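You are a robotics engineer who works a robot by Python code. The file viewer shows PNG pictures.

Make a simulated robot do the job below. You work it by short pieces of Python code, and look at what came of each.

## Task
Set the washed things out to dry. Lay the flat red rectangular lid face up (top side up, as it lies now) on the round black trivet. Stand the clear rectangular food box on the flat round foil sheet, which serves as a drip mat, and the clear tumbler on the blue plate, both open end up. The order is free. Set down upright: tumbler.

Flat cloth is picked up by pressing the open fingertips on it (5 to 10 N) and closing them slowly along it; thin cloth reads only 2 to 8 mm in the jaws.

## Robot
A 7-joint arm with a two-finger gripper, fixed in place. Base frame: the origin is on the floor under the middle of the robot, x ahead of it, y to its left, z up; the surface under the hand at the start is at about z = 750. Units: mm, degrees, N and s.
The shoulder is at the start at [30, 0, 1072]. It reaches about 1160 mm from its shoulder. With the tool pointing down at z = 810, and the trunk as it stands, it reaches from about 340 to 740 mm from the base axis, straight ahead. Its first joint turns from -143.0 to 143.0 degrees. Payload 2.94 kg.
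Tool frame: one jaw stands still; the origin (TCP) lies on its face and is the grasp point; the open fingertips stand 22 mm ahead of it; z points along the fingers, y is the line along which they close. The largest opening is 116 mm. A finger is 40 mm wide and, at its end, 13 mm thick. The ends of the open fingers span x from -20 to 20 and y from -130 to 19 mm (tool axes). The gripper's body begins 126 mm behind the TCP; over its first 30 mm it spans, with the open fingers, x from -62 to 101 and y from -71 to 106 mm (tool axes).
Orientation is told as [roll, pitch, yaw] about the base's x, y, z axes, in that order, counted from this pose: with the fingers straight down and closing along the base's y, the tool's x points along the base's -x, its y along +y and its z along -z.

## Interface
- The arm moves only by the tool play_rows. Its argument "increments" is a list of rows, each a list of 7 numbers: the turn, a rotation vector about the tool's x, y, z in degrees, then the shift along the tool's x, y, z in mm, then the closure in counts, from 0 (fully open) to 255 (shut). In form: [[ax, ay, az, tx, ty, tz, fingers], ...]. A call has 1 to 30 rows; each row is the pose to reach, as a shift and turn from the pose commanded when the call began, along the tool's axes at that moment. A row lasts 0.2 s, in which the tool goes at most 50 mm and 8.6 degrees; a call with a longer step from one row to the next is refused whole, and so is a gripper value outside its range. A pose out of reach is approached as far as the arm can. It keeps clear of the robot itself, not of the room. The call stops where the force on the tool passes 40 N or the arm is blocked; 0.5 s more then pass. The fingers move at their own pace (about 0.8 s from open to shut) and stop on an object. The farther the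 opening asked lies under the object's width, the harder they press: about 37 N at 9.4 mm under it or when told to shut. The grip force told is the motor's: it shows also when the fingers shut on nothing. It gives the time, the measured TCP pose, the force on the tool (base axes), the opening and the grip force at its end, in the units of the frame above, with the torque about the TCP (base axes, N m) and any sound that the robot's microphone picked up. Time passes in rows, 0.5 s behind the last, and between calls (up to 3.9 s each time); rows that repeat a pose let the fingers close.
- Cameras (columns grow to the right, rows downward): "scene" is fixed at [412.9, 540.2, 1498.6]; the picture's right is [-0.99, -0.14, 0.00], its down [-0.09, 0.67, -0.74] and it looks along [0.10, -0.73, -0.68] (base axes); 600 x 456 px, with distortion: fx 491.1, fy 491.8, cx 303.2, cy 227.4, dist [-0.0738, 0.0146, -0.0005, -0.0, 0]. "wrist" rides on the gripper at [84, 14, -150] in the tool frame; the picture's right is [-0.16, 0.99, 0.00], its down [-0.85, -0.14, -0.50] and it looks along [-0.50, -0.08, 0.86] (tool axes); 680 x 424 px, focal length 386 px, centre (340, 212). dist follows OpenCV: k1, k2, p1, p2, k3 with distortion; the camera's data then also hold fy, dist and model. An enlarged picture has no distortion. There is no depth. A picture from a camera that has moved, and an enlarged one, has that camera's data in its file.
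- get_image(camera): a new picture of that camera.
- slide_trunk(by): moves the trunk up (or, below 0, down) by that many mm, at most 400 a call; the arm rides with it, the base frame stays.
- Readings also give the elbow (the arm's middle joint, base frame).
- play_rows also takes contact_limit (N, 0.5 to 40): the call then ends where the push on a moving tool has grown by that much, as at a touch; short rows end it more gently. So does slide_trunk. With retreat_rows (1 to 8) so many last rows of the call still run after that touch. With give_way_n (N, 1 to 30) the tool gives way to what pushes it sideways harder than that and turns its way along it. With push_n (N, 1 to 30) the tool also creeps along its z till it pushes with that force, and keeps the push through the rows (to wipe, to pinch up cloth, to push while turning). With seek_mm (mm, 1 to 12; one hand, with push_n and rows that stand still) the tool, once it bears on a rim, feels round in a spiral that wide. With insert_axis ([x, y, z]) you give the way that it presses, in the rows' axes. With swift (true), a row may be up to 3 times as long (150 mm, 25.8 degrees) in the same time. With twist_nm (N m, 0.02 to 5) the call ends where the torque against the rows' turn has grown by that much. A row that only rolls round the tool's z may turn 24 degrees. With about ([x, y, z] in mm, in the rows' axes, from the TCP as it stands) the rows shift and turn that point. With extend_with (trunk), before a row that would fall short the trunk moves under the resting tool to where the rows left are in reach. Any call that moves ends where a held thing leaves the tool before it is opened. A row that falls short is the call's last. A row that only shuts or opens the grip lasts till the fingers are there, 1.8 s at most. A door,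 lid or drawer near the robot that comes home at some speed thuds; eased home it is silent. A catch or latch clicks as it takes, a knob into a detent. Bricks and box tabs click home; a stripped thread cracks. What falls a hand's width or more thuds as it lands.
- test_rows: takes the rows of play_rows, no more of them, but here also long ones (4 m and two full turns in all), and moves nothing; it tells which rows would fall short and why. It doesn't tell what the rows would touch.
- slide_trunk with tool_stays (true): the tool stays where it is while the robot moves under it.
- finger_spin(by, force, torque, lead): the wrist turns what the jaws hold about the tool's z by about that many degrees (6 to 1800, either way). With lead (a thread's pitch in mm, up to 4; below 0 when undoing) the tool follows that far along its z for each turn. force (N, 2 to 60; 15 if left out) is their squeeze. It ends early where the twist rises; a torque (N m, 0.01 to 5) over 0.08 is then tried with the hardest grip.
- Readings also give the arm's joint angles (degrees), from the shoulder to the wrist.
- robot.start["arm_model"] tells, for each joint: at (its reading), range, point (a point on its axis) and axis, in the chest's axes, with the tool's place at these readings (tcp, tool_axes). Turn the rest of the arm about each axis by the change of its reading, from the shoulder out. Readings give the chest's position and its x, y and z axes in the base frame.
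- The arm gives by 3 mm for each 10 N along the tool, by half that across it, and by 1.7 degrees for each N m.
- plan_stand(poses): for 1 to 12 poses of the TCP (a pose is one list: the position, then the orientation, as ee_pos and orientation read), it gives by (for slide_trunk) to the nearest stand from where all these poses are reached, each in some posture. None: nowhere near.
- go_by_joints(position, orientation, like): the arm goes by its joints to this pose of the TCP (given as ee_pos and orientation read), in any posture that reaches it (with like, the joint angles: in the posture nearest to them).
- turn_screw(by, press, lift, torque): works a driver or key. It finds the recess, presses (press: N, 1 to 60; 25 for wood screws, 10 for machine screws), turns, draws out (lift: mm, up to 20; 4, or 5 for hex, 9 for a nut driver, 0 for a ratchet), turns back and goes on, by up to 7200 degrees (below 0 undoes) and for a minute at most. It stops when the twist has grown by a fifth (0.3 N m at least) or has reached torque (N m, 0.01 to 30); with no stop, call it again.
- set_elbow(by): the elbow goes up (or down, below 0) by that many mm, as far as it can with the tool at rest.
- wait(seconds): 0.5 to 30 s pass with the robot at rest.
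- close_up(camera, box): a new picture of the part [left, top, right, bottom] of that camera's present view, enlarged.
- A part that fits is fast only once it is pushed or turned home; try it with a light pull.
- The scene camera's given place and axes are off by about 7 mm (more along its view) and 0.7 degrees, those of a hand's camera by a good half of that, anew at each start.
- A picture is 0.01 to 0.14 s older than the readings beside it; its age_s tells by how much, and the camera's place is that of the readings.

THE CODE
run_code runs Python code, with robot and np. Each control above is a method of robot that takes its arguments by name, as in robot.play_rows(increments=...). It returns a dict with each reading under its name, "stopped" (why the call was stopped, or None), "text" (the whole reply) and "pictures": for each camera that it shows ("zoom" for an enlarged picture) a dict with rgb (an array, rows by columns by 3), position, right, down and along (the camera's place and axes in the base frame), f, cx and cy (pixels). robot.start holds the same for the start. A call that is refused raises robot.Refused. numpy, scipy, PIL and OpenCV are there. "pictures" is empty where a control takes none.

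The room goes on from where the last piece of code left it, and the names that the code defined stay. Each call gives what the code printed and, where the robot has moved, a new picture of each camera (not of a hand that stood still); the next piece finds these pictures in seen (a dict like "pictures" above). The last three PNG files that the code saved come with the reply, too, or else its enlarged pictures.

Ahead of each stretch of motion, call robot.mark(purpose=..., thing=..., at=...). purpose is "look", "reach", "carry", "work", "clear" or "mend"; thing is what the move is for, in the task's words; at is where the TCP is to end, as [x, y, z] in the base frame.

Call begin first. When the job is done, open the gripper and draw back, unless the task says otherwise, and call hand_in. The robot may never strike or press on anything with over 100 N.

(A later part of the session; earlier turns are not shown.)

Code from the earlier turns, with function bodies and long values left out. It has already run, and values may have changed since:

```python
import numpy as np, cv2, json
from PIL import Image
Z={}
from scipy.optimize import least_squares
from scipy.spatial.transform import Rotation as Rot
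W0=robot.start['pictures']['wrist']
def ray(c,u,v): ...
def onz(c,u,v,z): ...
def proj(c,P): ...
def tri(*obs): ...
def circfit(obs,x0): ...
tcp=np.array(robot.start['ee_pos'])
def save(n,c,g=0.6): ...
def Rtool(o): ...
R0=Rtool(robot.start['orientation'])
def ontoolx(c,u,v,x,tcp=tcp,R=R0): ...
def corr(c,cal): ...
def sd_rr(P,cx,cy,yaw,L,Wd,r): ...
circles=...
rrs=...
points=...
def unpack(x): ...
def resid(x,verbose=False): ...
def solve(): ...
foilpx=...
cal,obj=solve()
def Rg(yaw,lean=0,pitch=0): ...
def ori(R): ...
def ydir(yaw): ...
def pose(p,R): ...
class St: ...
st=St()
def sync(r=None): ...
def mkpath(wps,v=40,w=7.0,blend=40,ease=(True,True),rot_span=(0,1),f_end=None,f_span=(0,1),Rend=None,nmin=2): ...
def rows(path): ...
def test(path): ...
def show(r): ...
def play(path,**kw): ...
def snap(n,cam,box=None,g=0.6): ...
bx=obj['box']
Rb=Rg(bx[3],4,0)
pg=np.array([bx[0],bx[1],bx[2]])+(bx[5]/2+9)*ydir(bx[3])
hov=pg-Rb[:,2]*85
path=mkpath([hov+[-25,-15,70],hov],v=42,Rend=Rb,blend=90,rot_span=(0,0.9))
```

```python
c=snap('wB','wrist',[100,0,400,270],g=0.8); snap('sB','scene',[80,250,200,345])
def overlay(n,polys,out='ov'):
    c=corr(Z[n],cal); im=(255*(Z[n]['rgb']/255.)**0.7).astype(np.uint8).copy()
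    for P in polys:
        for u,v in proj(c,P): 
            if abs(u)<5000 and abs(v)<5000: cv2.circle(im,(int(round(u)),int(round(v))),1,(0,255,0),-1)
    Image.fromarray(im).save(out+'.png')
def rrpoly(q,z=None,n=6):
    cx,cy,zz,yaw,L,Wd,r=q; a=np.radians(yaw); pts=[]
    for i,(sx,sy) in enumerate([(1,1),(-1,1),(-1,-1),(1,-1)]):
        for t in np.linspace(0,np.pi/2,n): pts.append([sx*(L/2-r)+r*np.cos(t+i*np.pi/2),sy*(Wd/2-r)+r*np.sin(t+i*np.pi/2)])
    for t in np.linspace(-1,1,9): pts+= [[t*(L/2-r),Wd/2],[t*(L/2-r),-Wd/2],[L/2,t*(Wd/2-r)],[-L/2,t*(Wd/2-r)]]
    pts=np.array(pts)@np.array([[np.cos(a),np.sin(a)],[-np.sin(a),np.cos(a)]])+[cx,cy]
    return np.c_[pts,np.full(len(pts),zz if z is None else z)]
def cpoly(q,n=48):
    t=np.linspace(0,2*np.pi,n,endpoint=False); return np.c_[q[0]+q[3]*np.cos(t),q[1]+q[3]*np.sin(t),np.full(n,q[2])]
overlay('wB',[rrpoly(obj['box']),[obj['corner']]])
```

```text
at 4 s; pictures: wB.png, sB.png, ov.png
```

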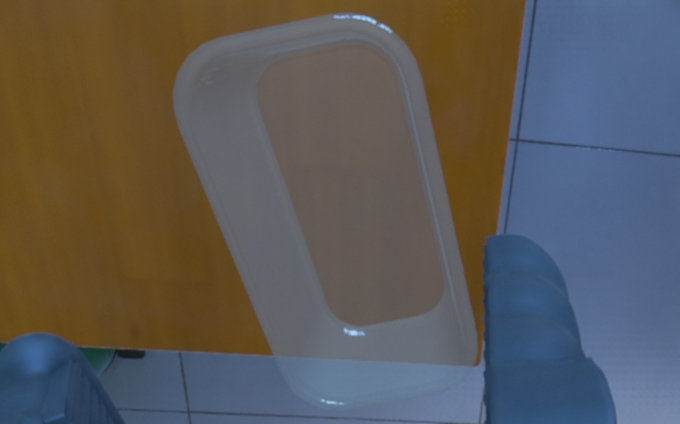

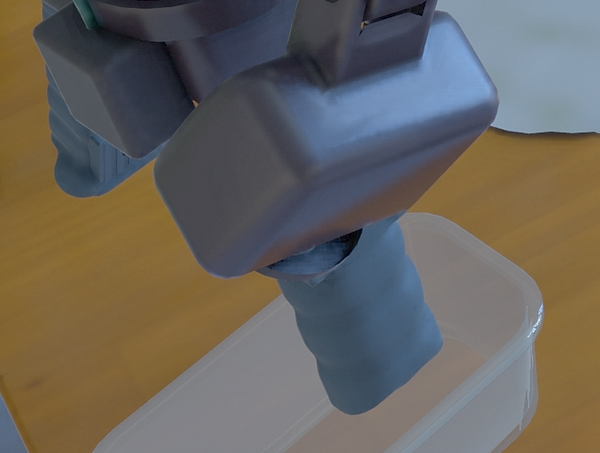

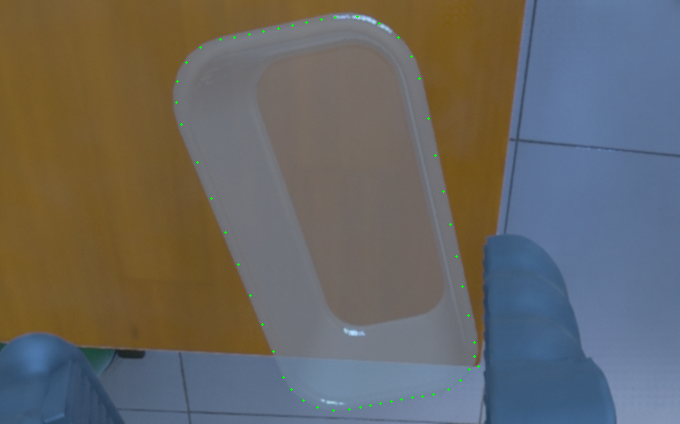

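```python
rrs['box'][1].append(('wB',[(173,100),(183,62),(215,38),(275,26),(340,13),(385,25),(412,53),(425,95),(445,190),(465,280),(455,385),(400,398),(335,409),(295,392),(255,312),(220,226),(190,155)]))
points['corner'][1].append(('wB',478,365))
cal,obj=solve()
Rn=Rtool(st.last['orientation']); pn=np.array(st.last['ee_pos'])
print('cam in tool',Rn.T@(Z['wB']['position']-pn), R0.T@(W0['position']-tcp))
C={k:corr(c,cal) for k,c in Z.items()}
def totool(P,R=Rn,p=pn): return (np.atleast_2d(P)-p)@R
for x in (-20,20):
    print(proj(C['sB'],pn+Rn@np.array([x,9,22])))
for uv,xs in [((100,181),(-14,-15,-17)),((82,197),(-20,-18)),((58,185),(-20,-18))]:
    print(uv,[ontoolx(C['sB'],*uv,x,pn,Rn) for x in xs])
for nm,uv,xs in [('tip',(100,40),(20,18)),('pad near front',(140,72),(15,14)),('pad near rear',(135,140),(15,14)),('pad far front',(207,150),(-15,-14)),('pad far rear',(200,238),(-15,-14))]:
    print(nm,[ontoolx(C['w5'],*uv,x) for x in xs])
```

```text
tumb [617.6  -6.9 842.7  39.9] [ 0.1 -0.3  0.   0.1  0.1 -1.   0.1  0.1 -0.6 -0.4  0.2  0.   0.1  0.9
  0.5 -0.2  0.   0.5  0.4 -0.9]
triv [ 601.8 -356.4  768.4   89.6] [-1.   0.4  0.5 -0.5  0.6 -0.5  0.7  0.2 -0.2 -0.7  0.3 -0.2  0.1 -0.4
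 -0.1  0.4]
plate [ 362.2 -386.   773.7   99.2] [-0.3  1.1 -1.5 -0.9  0.5  0.4 -0.3 -1.5  0.9  0.  -0.5 -0.1  0.4  1.1
  0.2 -0.1]
lid [ 487.6 -201.8  767.9   45.5  168.9   98.6   31.5] [ 0.   0.  -0.1  0.5  0.5  0.2  0.  -0.2  0.3 -0.3  1.5 -0.  -0.3 -0.2
  0.2  0.  -0.1  0.2 -0.3 -0.4 -0.3  0.1 -0.  -0.8 -0.2]
box [758.9  97.7 810.1  61.6 161.8  89.9  24.7] [-0.3  0.2 -0.7  0.1  0.3  0.4 -0.  -0.3 -0.2 -0.2  0.3 -0.5  0.7 -0.3
  0.4 -0.8 -0.7  1.4  0.5 -0.4 -1.3 -1.4  0.   1.3 -0.6 -0.6 -0.3  0.3
 -0.1  0.  -0.1  0.  -0.2  0.1  0.2  0.4  0.9  0.5 -0.5 -0.  -0.5  0.5
  0.5  0.8]
corner [774.7 213.2 749.1] [ 0.5 -0.5  0.5 -0.6  0.6 -0.1  0.1 -0.   0. ]
mark [ 478.5 -194.2  765. ] [-0.4  0.1 -0.1  0.4 -0.1  0.1]
speck [ 532.6 -601.3  751.6] [ 0.1  0.4 -0.6 -0.2 -0.4  0.3]
f1 [ 650.9 -222.7  753.8] [ 0.1 -0.   0.1 -0.1  0.  -0.1]
f2 [ 671.3 -259.7  756. ] [ 0. -0.  0. -0.  0. -0.]
known [ 1.1 -0.4  0.7]
known [-0.2  0.1 -0.2]
face 2.6
face -1.9
cal [3.0, -4.93, -0.62, 0.18, -0.15, 0.87, 0.07, -0.27, -2.37, -0.02, 0.02, -0.02]
cam in tool [  82.9   15.  -149.3] [  85.1   13.7 -148.7]
[[347.5 411.1]]
[[442.4 330.3]]
(100, 181) [array([ -14. , -124.5,    0. ]), array([ -15. , -121.4,   -2.8]), array([ -17. , -115.2,   -8.4])]
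(82, 197) [array([ -20. , -130. ,    6.2]), array([ -18. , -136.4,   12. ])]
(58, 185) [array([ -20. , -147.4,   10.7]), array([ -18. , -153.9,   16.6])]
tip [array([  20. , -127.6,    0. ]), array([  18. , -131.9,    4.7])]
pad near front [array([  15. , -112.7,  -10.9]), array([  14. , -114.5,   -8.9])]
pad near rear [array([ 15. , -95.2, -40.4]), array([ 14. , -96.8, -38.9])]
pad far front [array([ -15. , -114.5,   -3.2]), array([ -14. , -113.2,   -4.7])]
pad far rear [array([-15. , -97.7, -37.6]), array([-14. , -96.6, -38.7])]
at 4 s; pictures: none, as the robot has not moved
```

```python
r=robot.get_image(camera='wrist'); print(r['text']); print({k:v for k,v in r['pictures']['wrist'].items() if k!='rgb'})
print({k:v for k,v in Z['wB'].items() if k!='rgb'})
print({k:v for k,v in st.last['pictures']['wrist'].items() if k!='rgb'})
for c,R,p in ((W0,R0,tcp),(Z['wB'],Rn,pn)):
    print(np.round(R.T@np.array([c['right'],c['down'],c['along']]).T,4).T.tolist())
```

```text
taken
{'position': array([ 671.4,   52.2, 1045.9]), 'right': array([-0.8,  0.6,  0.1]), 'down': array([0.6, 0.7, 0.5]), 'along': array([ 0.3,  0.4, -0.9]), 'f': 386.1, 'cx': 340.0, 'cy': 212.0, 'age_s': 0.037}
{'position': array([ 671.4,   52.2, 1045.9]), 'right': array([-0.8,  0.6,  0.1]), 'down': array([0.6, 0.7, 0.5]), 'along': array([ 0.3,  0.4, -0.9]), 'f': 606.4, 'cx': 481.3, 'cy': 332.9, 'age_s': 0.037, 'kind': 'w', 'R': array([[-0.5, -0.9, -0.1],
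       [-0.9,  0.5,  0. ],
       [ 0. ,  0.1, -1. ]]), 'tcp': array([714.6, 122.5, 895.6])}
Traceback (most recent call last):
  File "code16", line 4, in <module>
    print({k:v for k,v in st.last['pictures']['wrist'].items() if k!='rgb'})
                          ~~~~~~~~~~~~~~~~~~~^^^^^^^^^
KeyError: 'wrist'
at 4 s; pictures: none, as the robot has not moved
```

```python
for c,R,p in ((W0,R0,tcp),(Z['wB'],Rn,pn)):
    print(np.round(R.T@np.array([c['right'],c['down'],c['along']]).T,4).T.tolist())
Mw=R0.T@np.array([W0['right'],W0['down'],W0['along']]).T
def pose_from_cam(c,off=np.array([84,14,-150.])):
    R=np.array([c['right'],c['down'],c['along']]).T@np.linalg.inv(Mw); U,_,V=np.linalg.svd(R); R=U@V
    return np.array(c['position'])-R@off,np.round(ori(R),2).tolist()
print(pose_from_cam(W0),pose_from_cam(Z['wB']))
print(st.p,ori(st.R))
```

```text
[[-0.1665, 0.986, -0.0025], [-0.852, -0.1452, -0.5031], [-0.4964, -0.0817, 0.8643]]
[[-0.1678, 0.9858, -0.0001], [-0.8513, -0.1448, -0.5043], [-0.4972, -0.0845, 0.8634]]
(array([ 457.5, -134.9, 1065.1]), [-0.0, 0.0, 0.0]) (array([714.7, 123.8, 895.1]), [3.95, 0.14, 61.33])
[717.5 121.1 894.4] [ 4.   0.  61.5]
at 4 s; pictures: none, as the robot has not moved
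```

```python
st.p=np.array([714.7,123.4,895.3]); bx=obj['box']
pg=np.array([bx[0],bx[1],805.])+(bx[5]/2+7)*ydir(bx[3])
path=mkpath([pg],v=25)
robot.mark(purpose='reach',thing='clear rectangular food box',at=pg.tolist())
r=play(path); print(pg)
snap('wC','wrist'); print(pose_from_cam(Z['wC'])); snap('sC','scene',[70,270,230,400])
overlay('wC',[rrpoly(obj['box'])])
```

```text
{'stopped': None, 'time': 6.0, 'ee_pos': [714.6, 122.1, 805.8], 'orientation': [3.8, 0.1, 61.7], 'force': [0.9, -0.5, 0.1], 'torque': [0.02, 0.04, 0.0], 'finger_gap': 115.9, 'finger_force': 0.1, 'joint angles': [-14.3, 31.0, 3.7, 2.6, 2.6, 26.6, -55.3]}
["joints allow a turn about the tool's z of: [230.0, -120.0]"]
[713.1 122.5 805. ]
(array([712.6, 122.4, 805.5]), [3.7, 0.08, 61.71])
at 6 s; pictures: scene, wrist, wC.png, sC.png, ov.png
```

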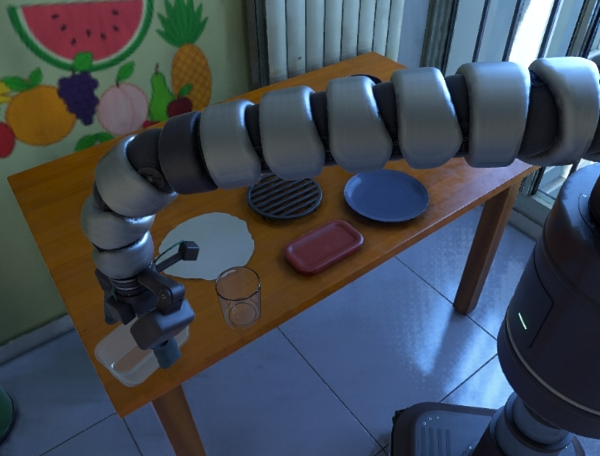

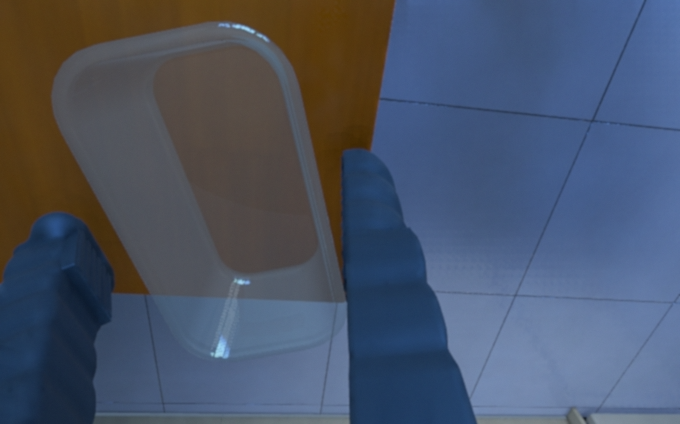

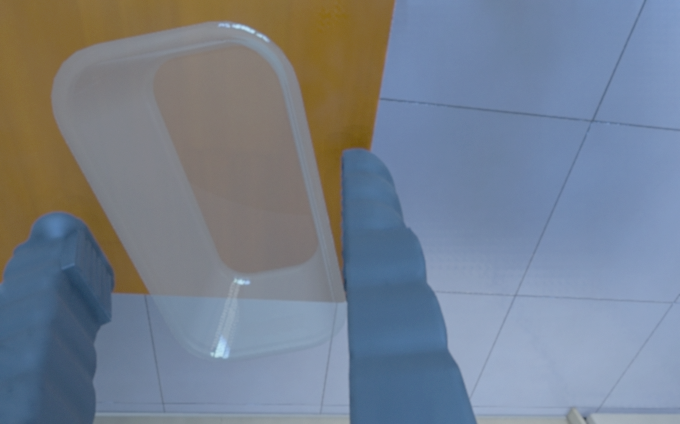

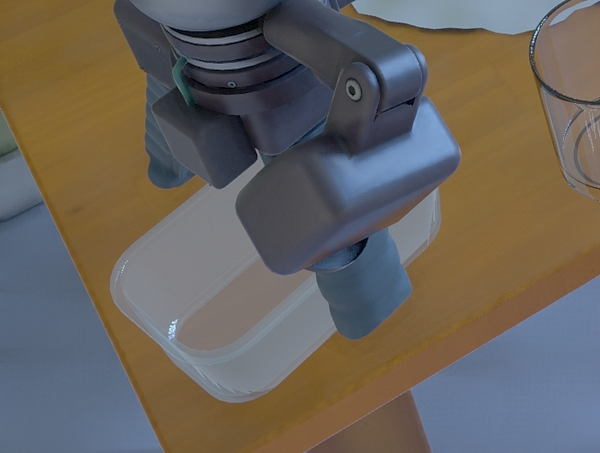

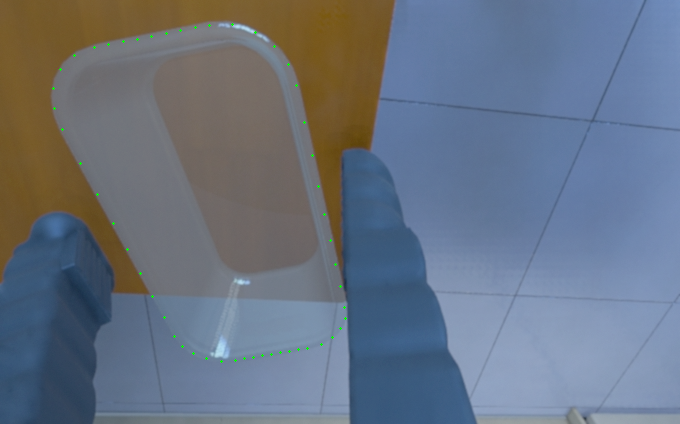

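```python
pg2=st.p-7*ydir(bx[3])
path=[(st.p+(pg2-st.p)*u,st.R,f) for u,f in ((0.4,15),(0.85,32),(1,48),(1,62),(1,72),(1,72))]
robot.mark(purpose='reach',thing='clear rectangular food box',at=pg2.tolist())
r=play(path)
snap('wD','wrist'); print(pose_from_cam(Z['wD'])); snap('sD','scene',[70,270,230,400])
overlay('wD',[rrpoly(obj['box'])])
```

```text
{'stopped': None, 'time': 7.9, 'ee_pos': [719.3, 118.6, 806.3], 'orientation': [4.0, 0.4, 61.6], 'force': [0.8, 0.9, -0.6], 'torque': [0.03, -0.02, 0.03], 'finger_gap': 92.6, 'finger_force': 35.6, 'joint angles': [-13.9, 31.9, 3.6, 1.0, 2.8, 27.9, -55.4]}
['mean force: [-0.05, -0.03, 0.61]', "joints allow a turn about the tool's z of: [230.0, -120.0]"]
(array([719.2, 119.5, 805.1]), [3.97, 0.34, 61.78])
at 8 s; pictures: scene, wrist, wD.png, sD.png, ov.png
```

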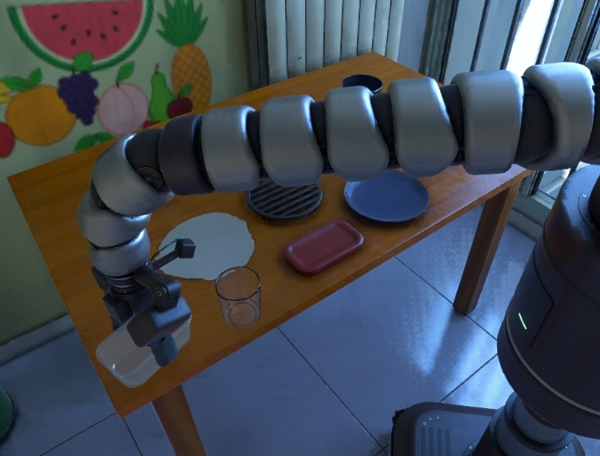

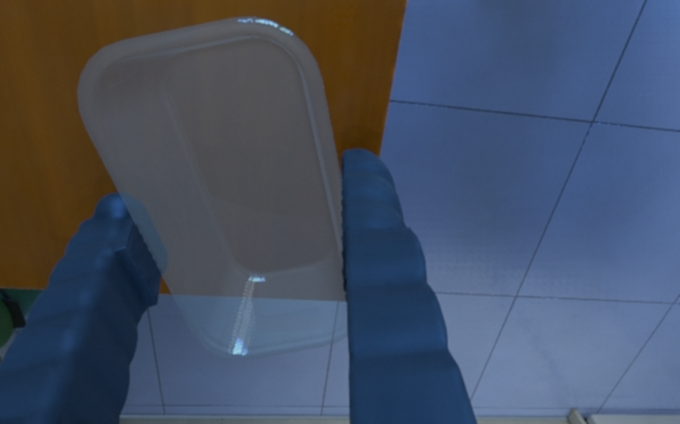

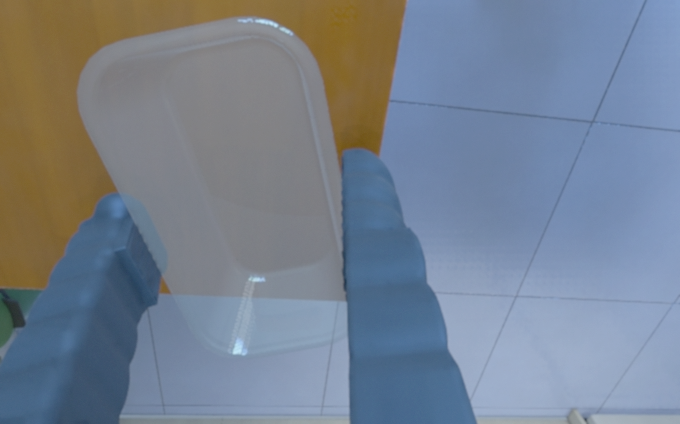

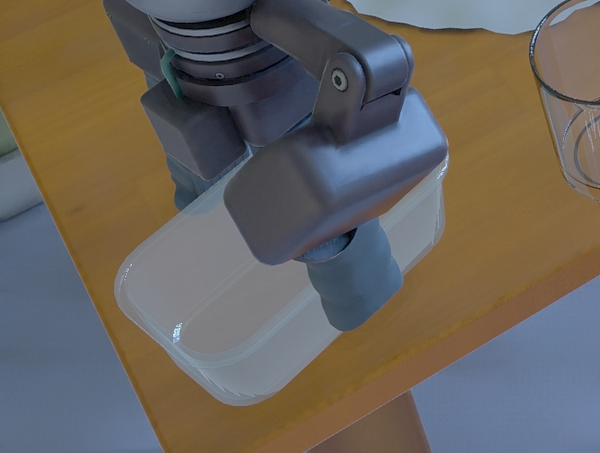

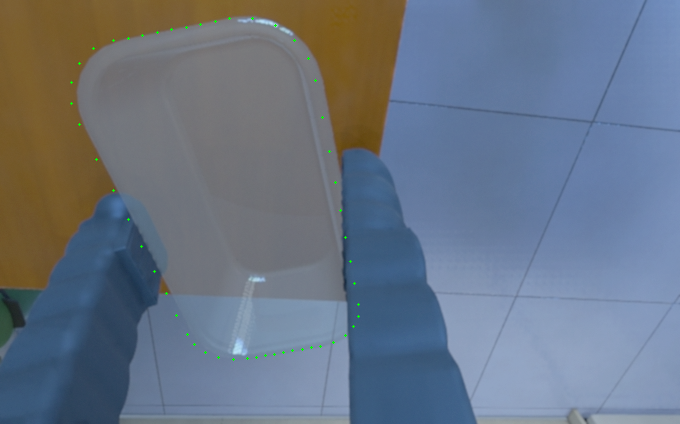

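```python
C={k:corr(c,cal) for k,c in Z.items()}
FP=np.array([onz(C['s3'],u,v,754) for u,v in foilpx])
m=cv2.moments(FP[:,:2].astype(np.float32)); fc=np.array([m['m10']/m['m00'],m['m01']/m['m00']]); print('foil',fc)
yb=bx[3]; off=43*ydir(yb)
pf=np.array([*fc,805.])+off
wps=[st.p+[0,0,55],np.array([758,-40,860.])+off,pf+[0,0,52],pf+[0,0,20]]
path=mkpath(wps,v=30,blend=[35,100,28])
print(pf); t=test(path)
if 'every row' in t['text']:
    robot.mark(purpose='carry',thing='clear rectangular food box',at=pf.tolist())
    r=play(path)
    snap('wE','wrist'); print(pose_from_cam(Z['wE'])); snap('sE','scene',[130,180,290,302])
```

```text
foil [ 738.7 -176.3]
[ 700.9 -155.8  805. ]
14 rows: every row is in reach
{'stopped': None, 'time': 11.2, 'ee_pos': [703.4, -156.5, 825.5], 'orientation': [4.1, 0.0, 61.2], 'force': [0.3, 1.0, -1.6], 'torque': [-0.02, 0.07, 0.01], 'finger_gap': 92.6, 'finger_force': 36.1, 'joint angles': [-1.0, 31.2, 10.0, 1.1, 1.9, 28.7, -80.5]}
["joints allow a turn about the tool's z of: [250.0, -100.0]"]
(array([ 703.6, -157.2,  826. ]), [3.99, 0.05, 61.28])
at 11 s; pictures: scene, wrist, wE.png, sE.png
```

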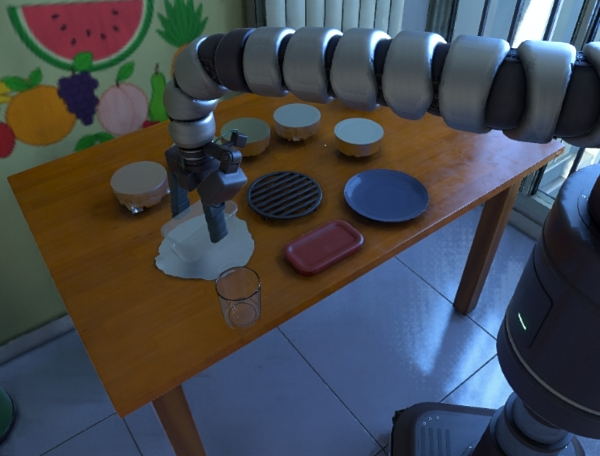

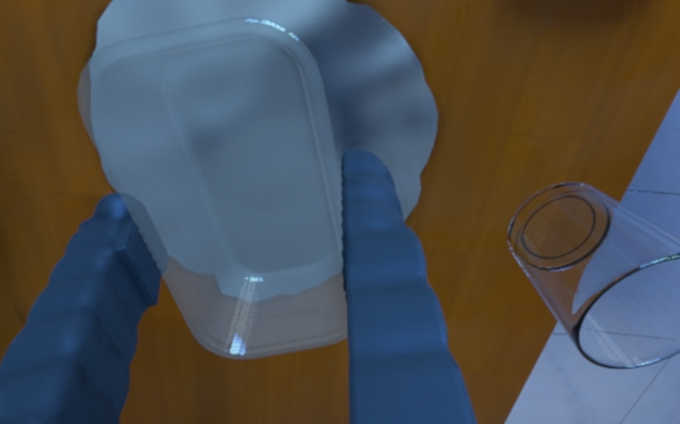

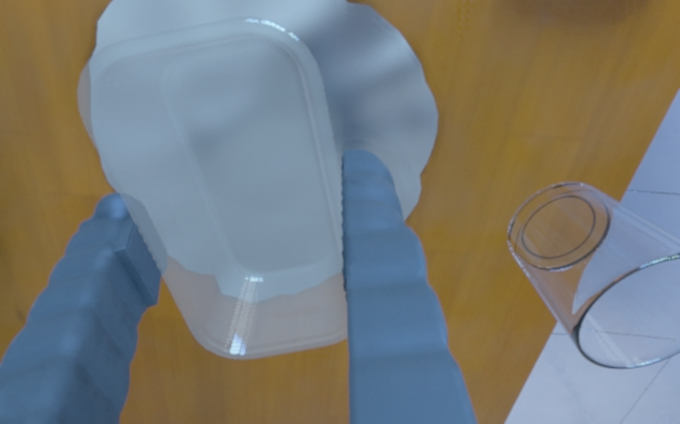

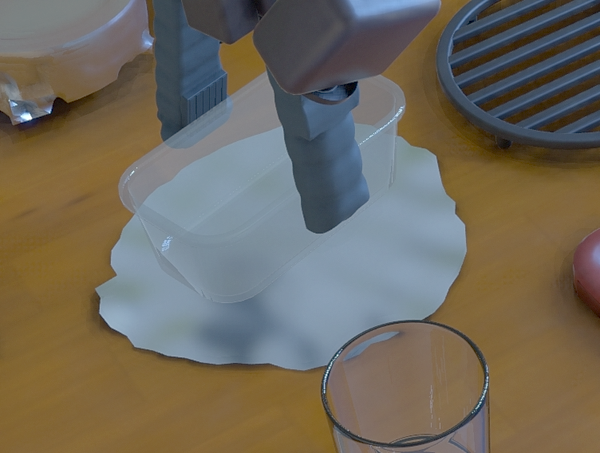

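```python
snap('sF','scene',[160,165,250,250],g=0.5); snap('wF','wrist',[60,170,220,330],g=0.5)
pn=(pose_from_cam(Z['wE'])[0]+np.array(st.last['ee_pos']))/2; Rn=Rtool(st.last['orientation'])
C={k:corr(c,cal) for k,c in Z.items()}
obs=[('wE',[(78,100),(88,65),(115,42),(175,28),(240,17),(285,27),(315,60),(330,120),(300,351),(245,359),(205,347),(180,308),(110,175)]),
     ('sE',[(119,188),(135,163),(200,115),(405,103),(398,86),(385,130),(290,210),(225,244),(185,243),(150,222)])]
def fitplane(obs,q0,shape):
    def res(q):
        M=Rot.from_euler('xyz',[q[3],q[4],q[5]],degrees=True).as_matrix(); o=[]
        for n,pts in obs:
            for u,v in pts:
                p,d=ray(C[n],u,v); p=M.T@(p-q[:3]); d=M.T@d; P=p-d*p[2]/d[2]; o.append(sd_rr(P,0,0,0,*shape))
        return o
    s=least_squares(res,q0,loss='soft_l1'); return s.x,s.fun
print(fitplane(obs,[740,-177,830,0,0,61],obj['box'][4:]))
overlay('wE',[FP,cpoly(obj['tumb'])])
```

```text
(array([ 741.2, -176.7,  830.1,   -1.7,    0.1,   61.9]), array([-0.1, -0.1,  1.3,  1.7,  1. ,  0.7,  0.3,  0.3,  1.7, -0.2, -0.4,
        0. ,  0.1,  0.3, -0.3,  1.1, -1.4, -0.5, -0.4,  3.1, -1.5,  1. ,
        1.6]))
at 11 s; pictures: sF.png, wF.png, ov.png
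```

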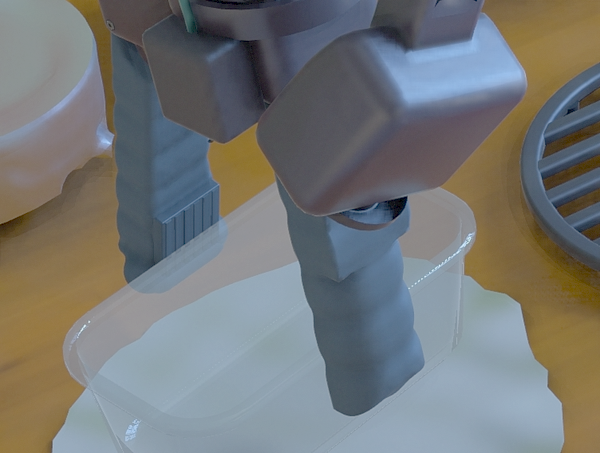

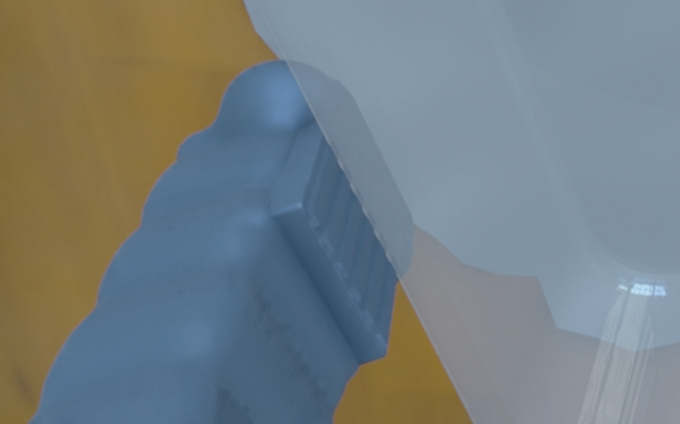

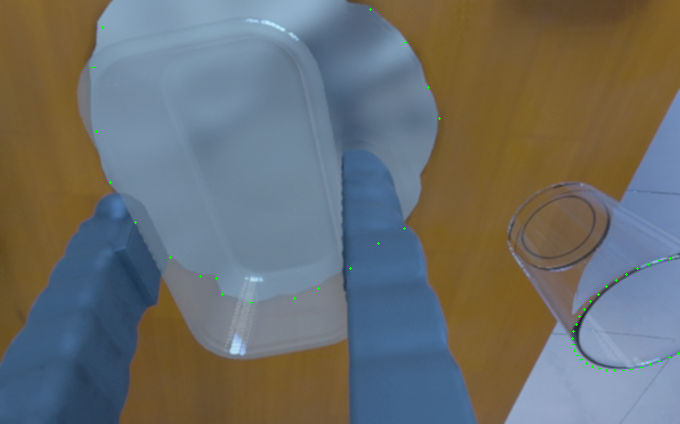

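```python
for nm,a,b in [('rear+x',(305,207),(218,185)),('rear-x',(385,355),(165,222)),('front+x',(340,82),(227,238)),('front-x',(412,228),(170,280))]:
    X,e=tri((C['wF'],*a),(C['sF'],*b)); print(nm,Rn.T@(X-pn),e)
for uv in [(150,293),(128,283)]:
    print(uv,[ontoolx(C['sF'],*uv,x,pn,Rn) for x in (-20,-18,-16)])
for uv in [(275,61),(235,85)]:
    print(uv,[ontoolx(C['wF'],*uv,x,pn,Rn) for x in (20,18,16)])
print([proj(C['sF'],pn+Rn@np.array([x,9,22])) for x in (-20,20)])
tgt=st.p+[-1.5,0.5,-24]
path=[(st.p+(tgt-st.p)*u,st.R,st.f) for u in (0.2,0.4,0.55,0.66,0.75,0.83,0.9,0.95,1.0)]
robot.mark(purpose='carry',thing='clear rectangular food box',at=tgt.tolist())
r=play(path,contact_limit=3)
snap('wG','wrist'); print(pose_from_cam(Z['wG'])); snap('sG','scene',[130,180,290,302])
```

```text
rear+x [ 11.7 -82.4 -30.6] [0.4, 0.4]
rear-x [-16.7 -81.3 -31.5] [0.0, 0.0]
front+x [ 15.7 -91.2   2.5] [0.8, 0.8]
front-x [-15.7 -90.5   2.4] [0.4, 0.4]
(150, 293) [array([ -20. , -100.6,   10.3]), array([ -18. , -103.9,   13.2]), array([ -16. , -107.1,   16. ])]
(128, 283) [array([ -20. , -114.2,   11.3]), array([ -18. , -117.6,   14.2]), array([ -16. , -120.9,   17.1])]
(275, 61) [array([  20. , -102.9,    7.1]), array([  18. , -106.5,   12.1]), array([  16. , -110.1,   17. ])]
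(235, 85) [array([  20. , -105.8,   -0.8]), array([  18. , -109.6,    4. ]), array([  16. , -113.3,    8.7])]
[array([[347.8, 417.4]]), array([[421.4, 360.1]])]
{'stopped': "stopped in row 7: the force on the tool changed by as much as was asked; the commanded pose now lies on the row's line, as far along as the tool got", 'time': 13.2, 'ee_pos': [701.9, -155.3, 806.3], 'orientation': [3.9, 0.2, 61.0], 'force': [0.4, -0.8, -0.1], 'torque': [0.04, 0.05, 0.02], 'finger_gap': 92.6, 'finger_force': 35.2, 'joint angles': [-0.8, 31.6, 9.8, 1.6, 2.0, 27.7, -80.4]}
["joints allow a turn about the tool's z of: [250.0, -100.0]", "stopped in row 7: the force on the tool changed by as much as was asked; the commanded pose now lies on the row's line, as far along as the tool got"]
(array([ 699.9, -156.6,  805.8]), [3.89, 0.3, 61.33])
at 13 s; pictures: scene, wrist, wG.png, sG.png
```

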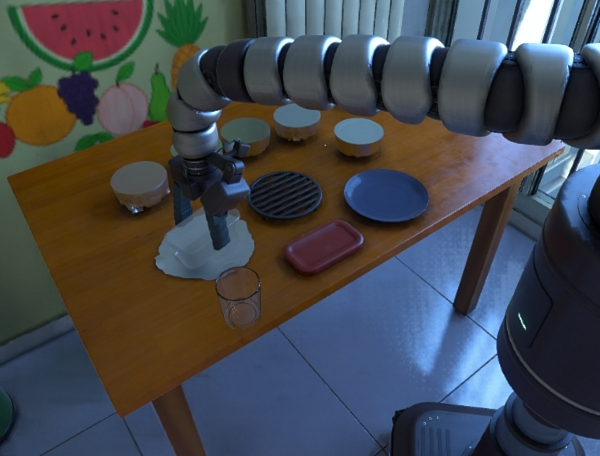

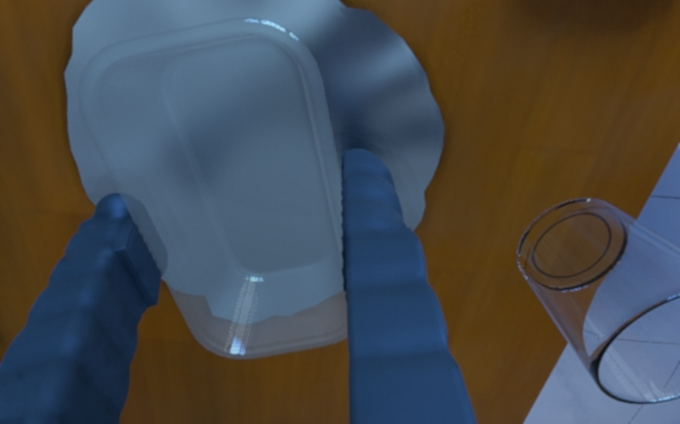

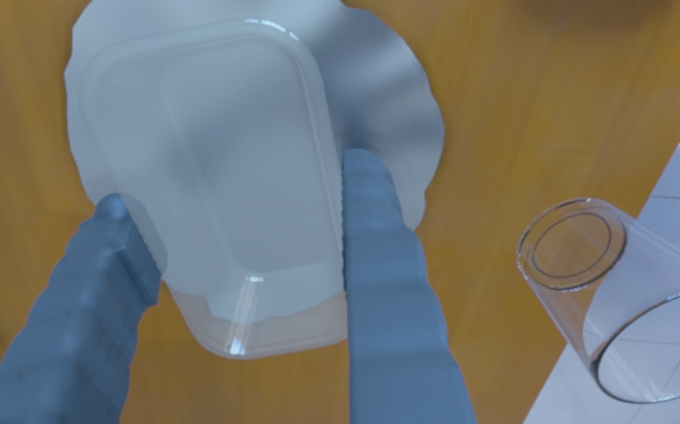

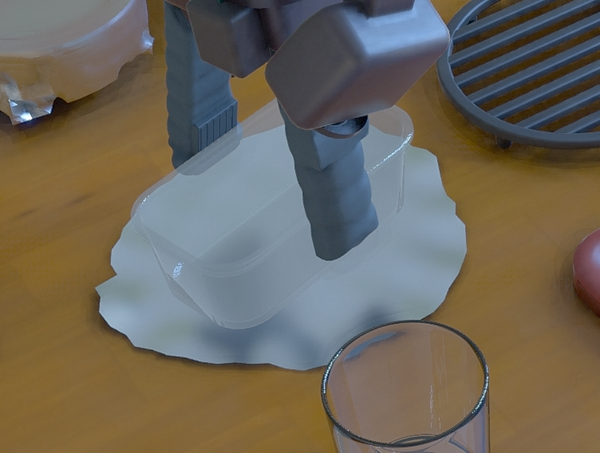

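```python
circles['tumb'][1].append(('wE',[(574,335),(585,305),(610,283),(645,265),(675,256),(587,357),(620,368),(660,362)]))
circles['tumb'][1].append(('wG',[(593,370),(603,343),(630,319),(670,297),(605,391),(640,403),(672,401)]))
cal,obj=solve(); C={k:corr(c,cal) for k,c in Z.items()}
tb=obj['tumb']
for n,pts in [('s8',[(228,412),(260,432),(310,439),(370,423),(405,395)]),('wE',[(507,235),(520,207),(545,188),(570,182)]),('wG',[(517,255),(530,225),(555,206),(585,198)])]:
    print(n,[round(float(np.linalg.norm(onz(C[n],u,v,752)[:2]-tb[:2])),1) for u,v in pts])
```

```text
tumb [617.   -7.7 842.4  39.8] [ 0.2 -0.1  0.1  0.1 -0.  -1.1 -0.   0.1 -0.6 -0.3  0.4  0.2  0.2  0.8
  0.3 -0.3  0.   0.6  0.6 -0.7  0.3  1.2 -0.  -1.  -0.3 -1.7 -0.4  1.9
 -0.3  1.   0.2  0.3 -2.6 -1.6  1.1]
triv [ 600.2 -357.3  767.8   89.6] [-0.9  0.4  0.5 -0.4  0.6 -0.6  0.7  0.3 -0.1 -0.6  0.3 -0.2  0.2 -0.4
 -0.1  0.3]
plate [ 360.4 -386.2  773.2   99.2] [-0.2  1.  -1.6 -0.9  0.5  0.4 -0.4 -1.4  0.9  0.  -0.5 -0.   0.4  1.1
  0.2 -0.1]
lid [ 486.5 -202.3  767.4   45.3  169.    98.7   31.5] [ 0.   0.  -0.1  0.5  0.4  0.2  0.  -0.2  0.3 -0.3  1.5 -0.  -0.3 -0.2
  0.2  0.  -0.1  0.2 -0.3 -0.4 -0.3  0.1 -0.  -0.8 -0.1]
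box [758.9  96.6 809.7  61.5 161.9  90.   24.7] [-0.4  0.1 -0.8  0.   0.3  0.5  0.1 -0.2 -0.1 -0.1  0.3 -0.5  0.6 -0.4
  0.3 -0.8 -0.6  1.5  0.5 -0.4 -1.3 -1.4 -0.   1.2 -0.7 -0.7 -0.4  0.4
 -0.1 -0.1 -0.2 -0.1 -0.3  0.   0.2  0.3  0.9  0.6 -0.2  0.2 -0.3  0.6
  0.6  1. ]
corner [775.  212.1 748.7] [ 0.5 -0.5  0.5 -0.5  0.6 -0.  -0.  -0.1 -0. ]
mark [ 477.4 -194.7  764.6] [-0.4  0.1 -0.1  0.4 -0.1  0.1]
speck [ 530.2 -601.6  751.3] [ 0.1  0.4 -0.6 -0.1 -0.4  0.3]
f1 [ 649.8 -223.7  753.3] [ 0.1 -0.   0.1 -0.1  0.  -0.1]
f2 [ 670.1 -260.7  755.3] [ 0. -0.  0. -0.  0. -0.]
known [ 1.9 -0.3  0.7]
known [ 0.6  0.2 -0.2]
face 1.9
face -2.7
cal [4.5, -5.27, -0.27, 0.22, -0.12, 0.7, 0.34, -0.8, -2.53, -0.07, 0.11, 0.15]
s8 [34.9, 34.8, 34.4, 34.5, 34.6]
wE [35.0, 34.8, 35.4, 35.5]
wG [33.8, 34.7, 35.4, 36.3]
at 13 s; pictures: none, as the robot has not moved
```

```python
st.p=np.array([701.,-156.,806.]); st.R=Rg(61.3,4,0)
p0=st.p.copy(); yd=ydir(61.3)
yt=50.; Rt=Rg(yt,-2.5,0)
pt=np.array([tb[0],tb[1],820.5])+(39+7.5)*ydir(yt)
hovt=pt+[0,0,72]
rel=[(p0,st.R,52),(p0+2*yd,st.R,25),(p0+5*yd+[0,0,2],st.R,0),(p0+6*yd+[0,0,12],st.R,0),(p0+6*yd+[0,0,32],st.R,0)]
robot.mark(purpose='clear',thing='clear rectangular food box',at=(p0+6*yd+[0,0,32]).tolist())
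r=play(rel)
path=mkpath([st.p+[0,0,70],hovt+[10,-15,22],hovt],v=35,Rend=Rt,blend=[40,40],rot_span=(0.15,0.9))
t=test(path)
if 'every row' in t['text']:
    robot.mark(purpose='reach',thing='clear tumbler',at=hovt.tolist())
    r=play(path); print(hovt)
    snap('wH','wrist'); print(pose_from_cam(Z['wH'])); snap('sH','scene',[130,180,330,332])
    overlay('wH',[cpoly(obj['tumb']),rrpoly(obj['lid'])])
```

```text
{'stopped': None, 'time': 14.8, 'ee_pos': [696.8, -154.0, 838.4], 'orientation': [4.1, 0.2, 61.5], 'force': [-0.7, -1.2, 0.1], 'torque': [0.03, 0.0, 0.03], 'finger_gap': 115.3, 'finger_force': 0.1, 'joint angles': [-1.0, 29.5, 9.9, 3.3, -0.1, 27.3, -80.5]}
["joints allow a turn about the tool's z of: [250.0, -100.0]"]
11 rows: every row is in reach
{'stopped': None, 'time': 17.4, 'ee_pos': [581.5, 21.5, 894.4], 'orientation': [-2.6, 0.3, 50.1], 'force': [-0.1, 0.1, 0.2], 'torque': [-0.01, 0.02, 0.04], 'finger_gap': 115.3, 'finger_force': 0.0, 'joint angles': [-6.2, 17.0, 3.1, 22.3, -9.4, 12.7, -41.6]}
["joints allow a turn about the tool's z of: [230.0, -140.0]"]
[581.4  22.2 892.5]
(array([580.6,  21.6, 893.9]), [-2.74, 0.29, 50.32])
at 17 s; pictures: scene, wrist, wH.png, sH.png, ov.png
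```

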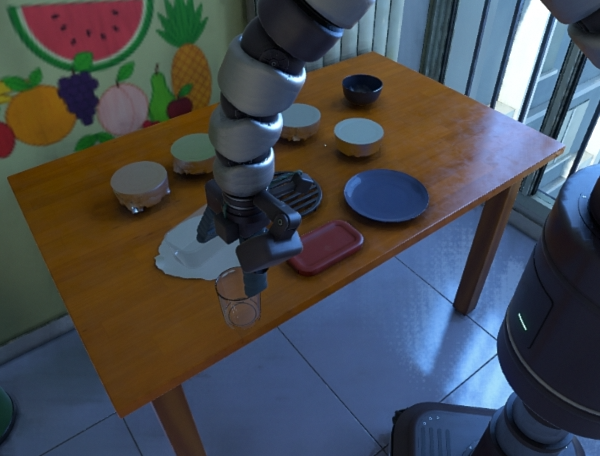

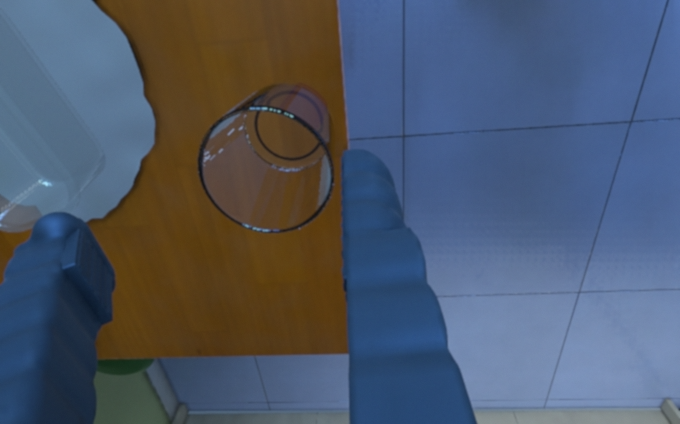

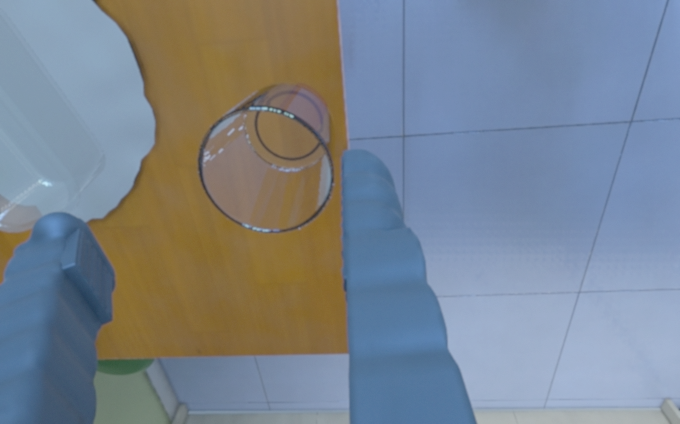

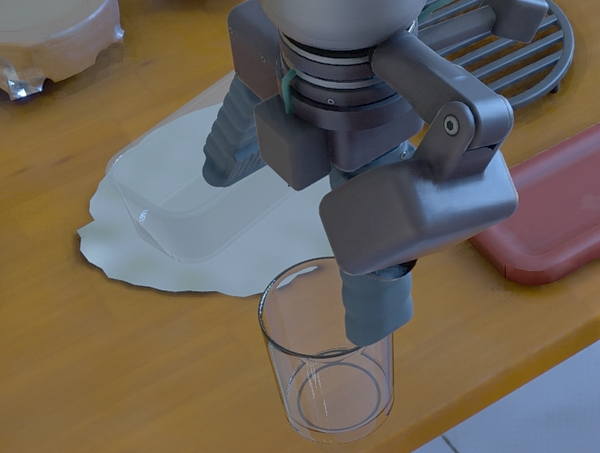

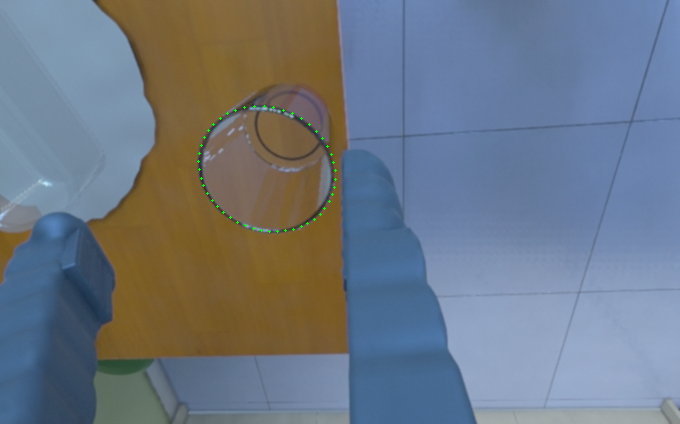

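```python
pt1=pt+[0.3,-0.2,-1]
path=mkpath([pt1],v=25,ease=(True,True))
pt2=pt1-7.0*ydir(yt)
path+=[(pt1+(pt2-pt1)*u,st.R,f) for u,f in ((0.45,22),(0.9,45),(1,64),(1,78),(1,88),(1,88))]
robot.mark(purpose='reach',thing='clear tumbler',at=pt2.tolist())
r=play(path); print(pt2)
snap('wI','wrist'); print(pose_from_cam(Z['wI'])); snap('sI','scene',[190,240,310,335])
overlay('wI',[cpoly(obj['tumb'])])
```

```text
{'stopped': None, 'time': 20.4, 'ee_pos': [587.4, 16.8, 822.6], 'orientation': [-2.7, -0.1, 50.3], 'force': [0.3, -0.8, 2.1], 'torque': [0.04, -0.03, 0.02], 'finger_gap': 83.5, 'finger_force': 28.2, 'joint angles': [-6.2, 20.2, 3.7, 21.6, -10.2, 10.3, -41.8]}
['mean force: [0.83, 0.56, 2.4]', "joints allow a turn about the tool's z of: [220.0, -130.0]"]
[587.   17.5 819.5]
(array([587.8,  16.9, 820.7]), [-2.82, -0.01, 50.32])
at 20 s; pictures: scene, wrist, wI.png, sI.png, ov.png
```

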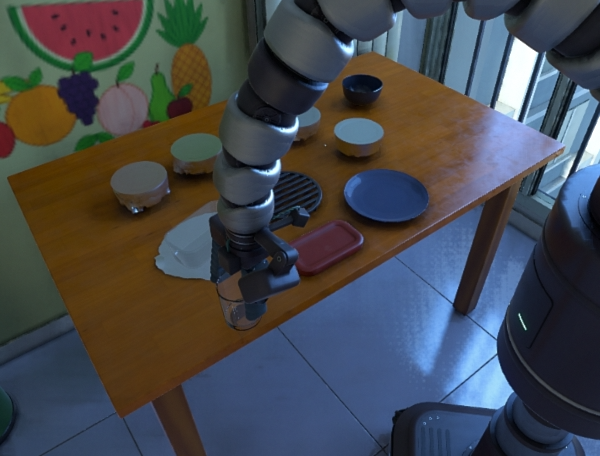

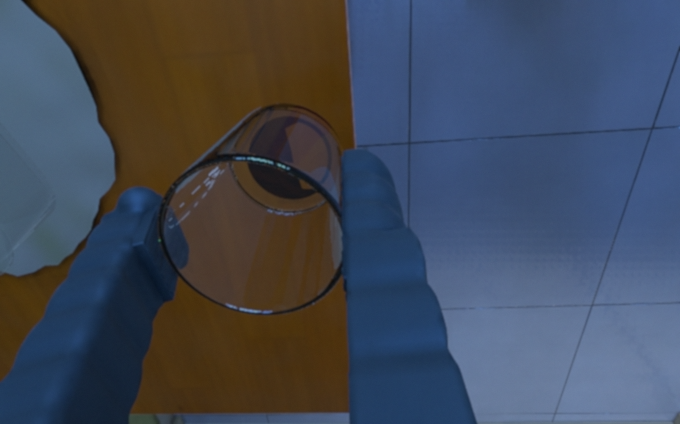

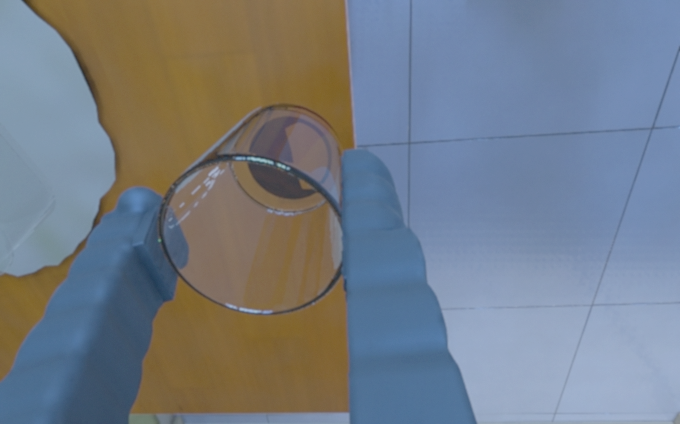

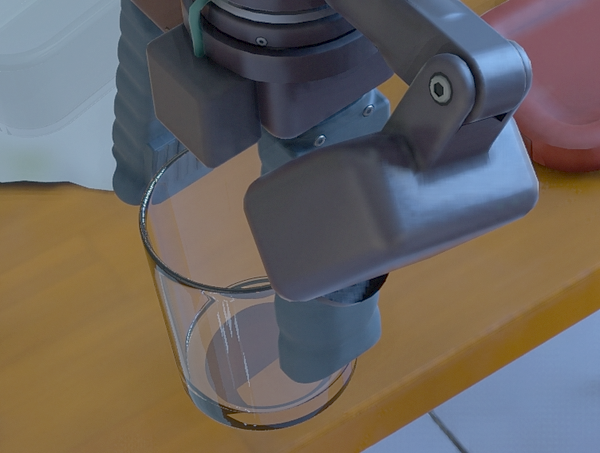

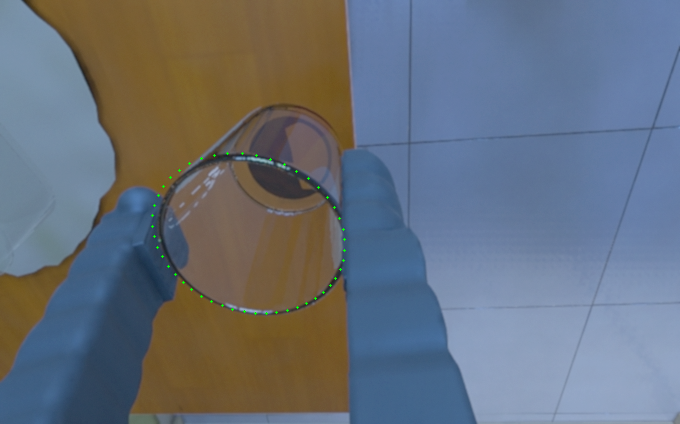

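```python
pl=obj['plate']; offt=37.5*ydir(yt)
pp=np.array([pl[0],pl[1],826.])+offt
wps=[st.p+[0,0,75],pp+[0,0,72],pp+[0,0,24]]
path=mkpath(wps,v=36,blend=[50,42])
t=test(path); print(pp)
if 'every row' in t['text']:
    robot.mark(purpose='carry',thing='clear tumbler',at=pp.tolist())
    r=play(path)
    snap('wJ','wrist'); print(pose_from_cam(Z['wJ'])); snap('sJ','scene',[335,130,455,230])
    overlay('wJ',[cpoly(obj['plate']),cpoly(obj['triv']),rrpoly(obj['lid'])])
```

```text
18 rows: every row is in reach
[ 331.7 -362.1  826. ]
{'stopped': 'stopped in row 11: the held thing left the tool; the commanded pose is now the measured one', 'time': 22.9, 'ee_pos': [470.5, -160.5, 899.0], 'orientation': [-2.6, -0.6, 50.2], 'force': [-0.7, 0.1, -0.1], 'torque': [0.02, -0.05, -0.01], 'finger_gap': 76.2, 'finger_force': 0.0, 'joint angles': [16.1, 13.4, 6.7, 28.5, -25.7, 8.1, -52.0]}
["joints allow a turn about the tool's z of: [280.0, -140.0]", 'stopped in row 11: the held thing left the tool; the commanded pose is now the measured one']
(array([ 469.5, -160.3,  898.8]), [-2.73, -0.57, 50.36])
at 23 s; pictures: scene, wrist, wJ.png, sJ.png, ov.png
```

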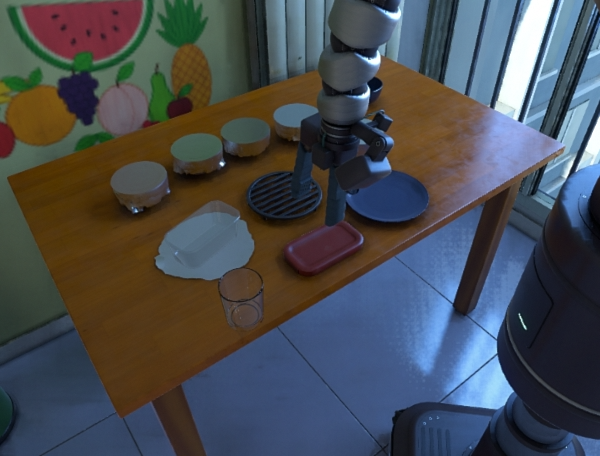

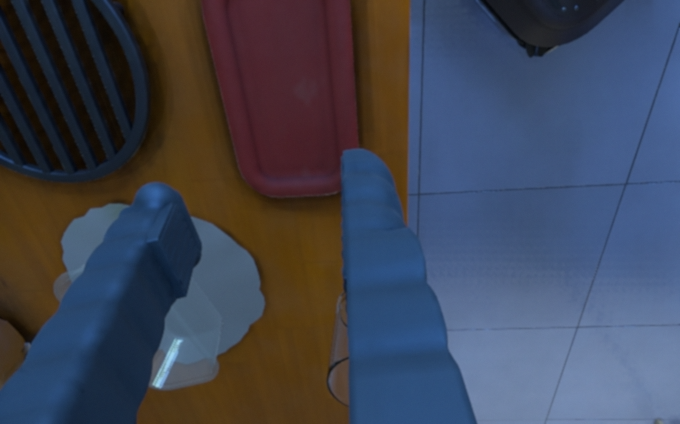

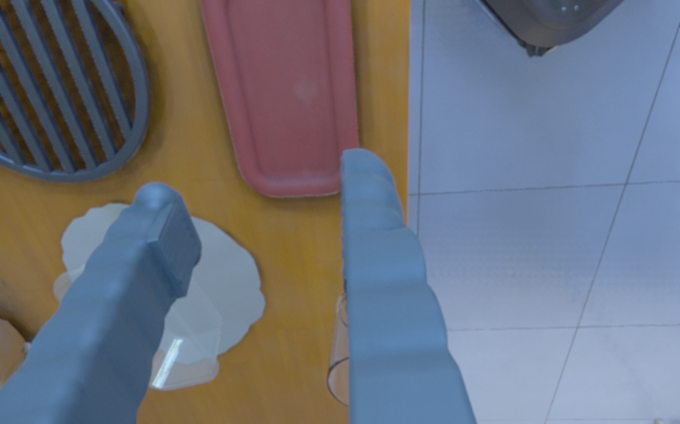

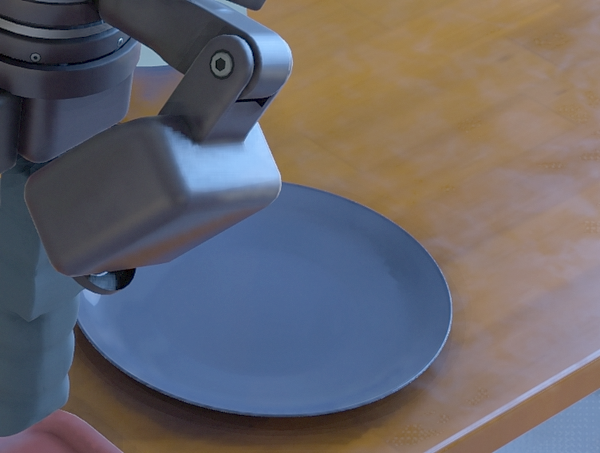

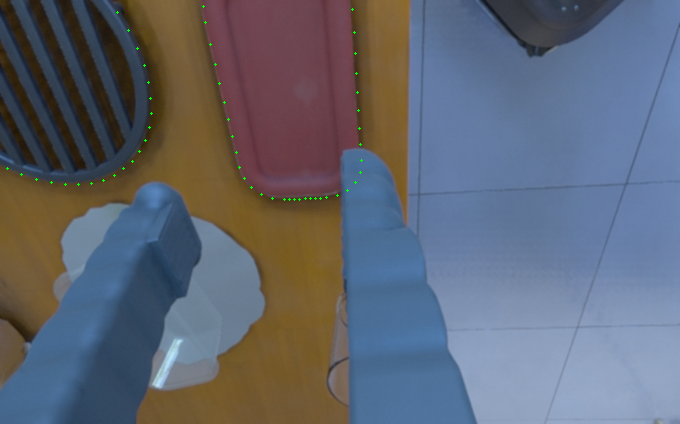

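```python
snap('sK','scene',[190,256,290,332]); snap('sL','scene',[275,150,385,280],g=0.5); snap('wK','wrist',[120,0,420,310],g=0.6)
```

```text
at 23 s; pictures: sK.png, sL.png, wK.png
```

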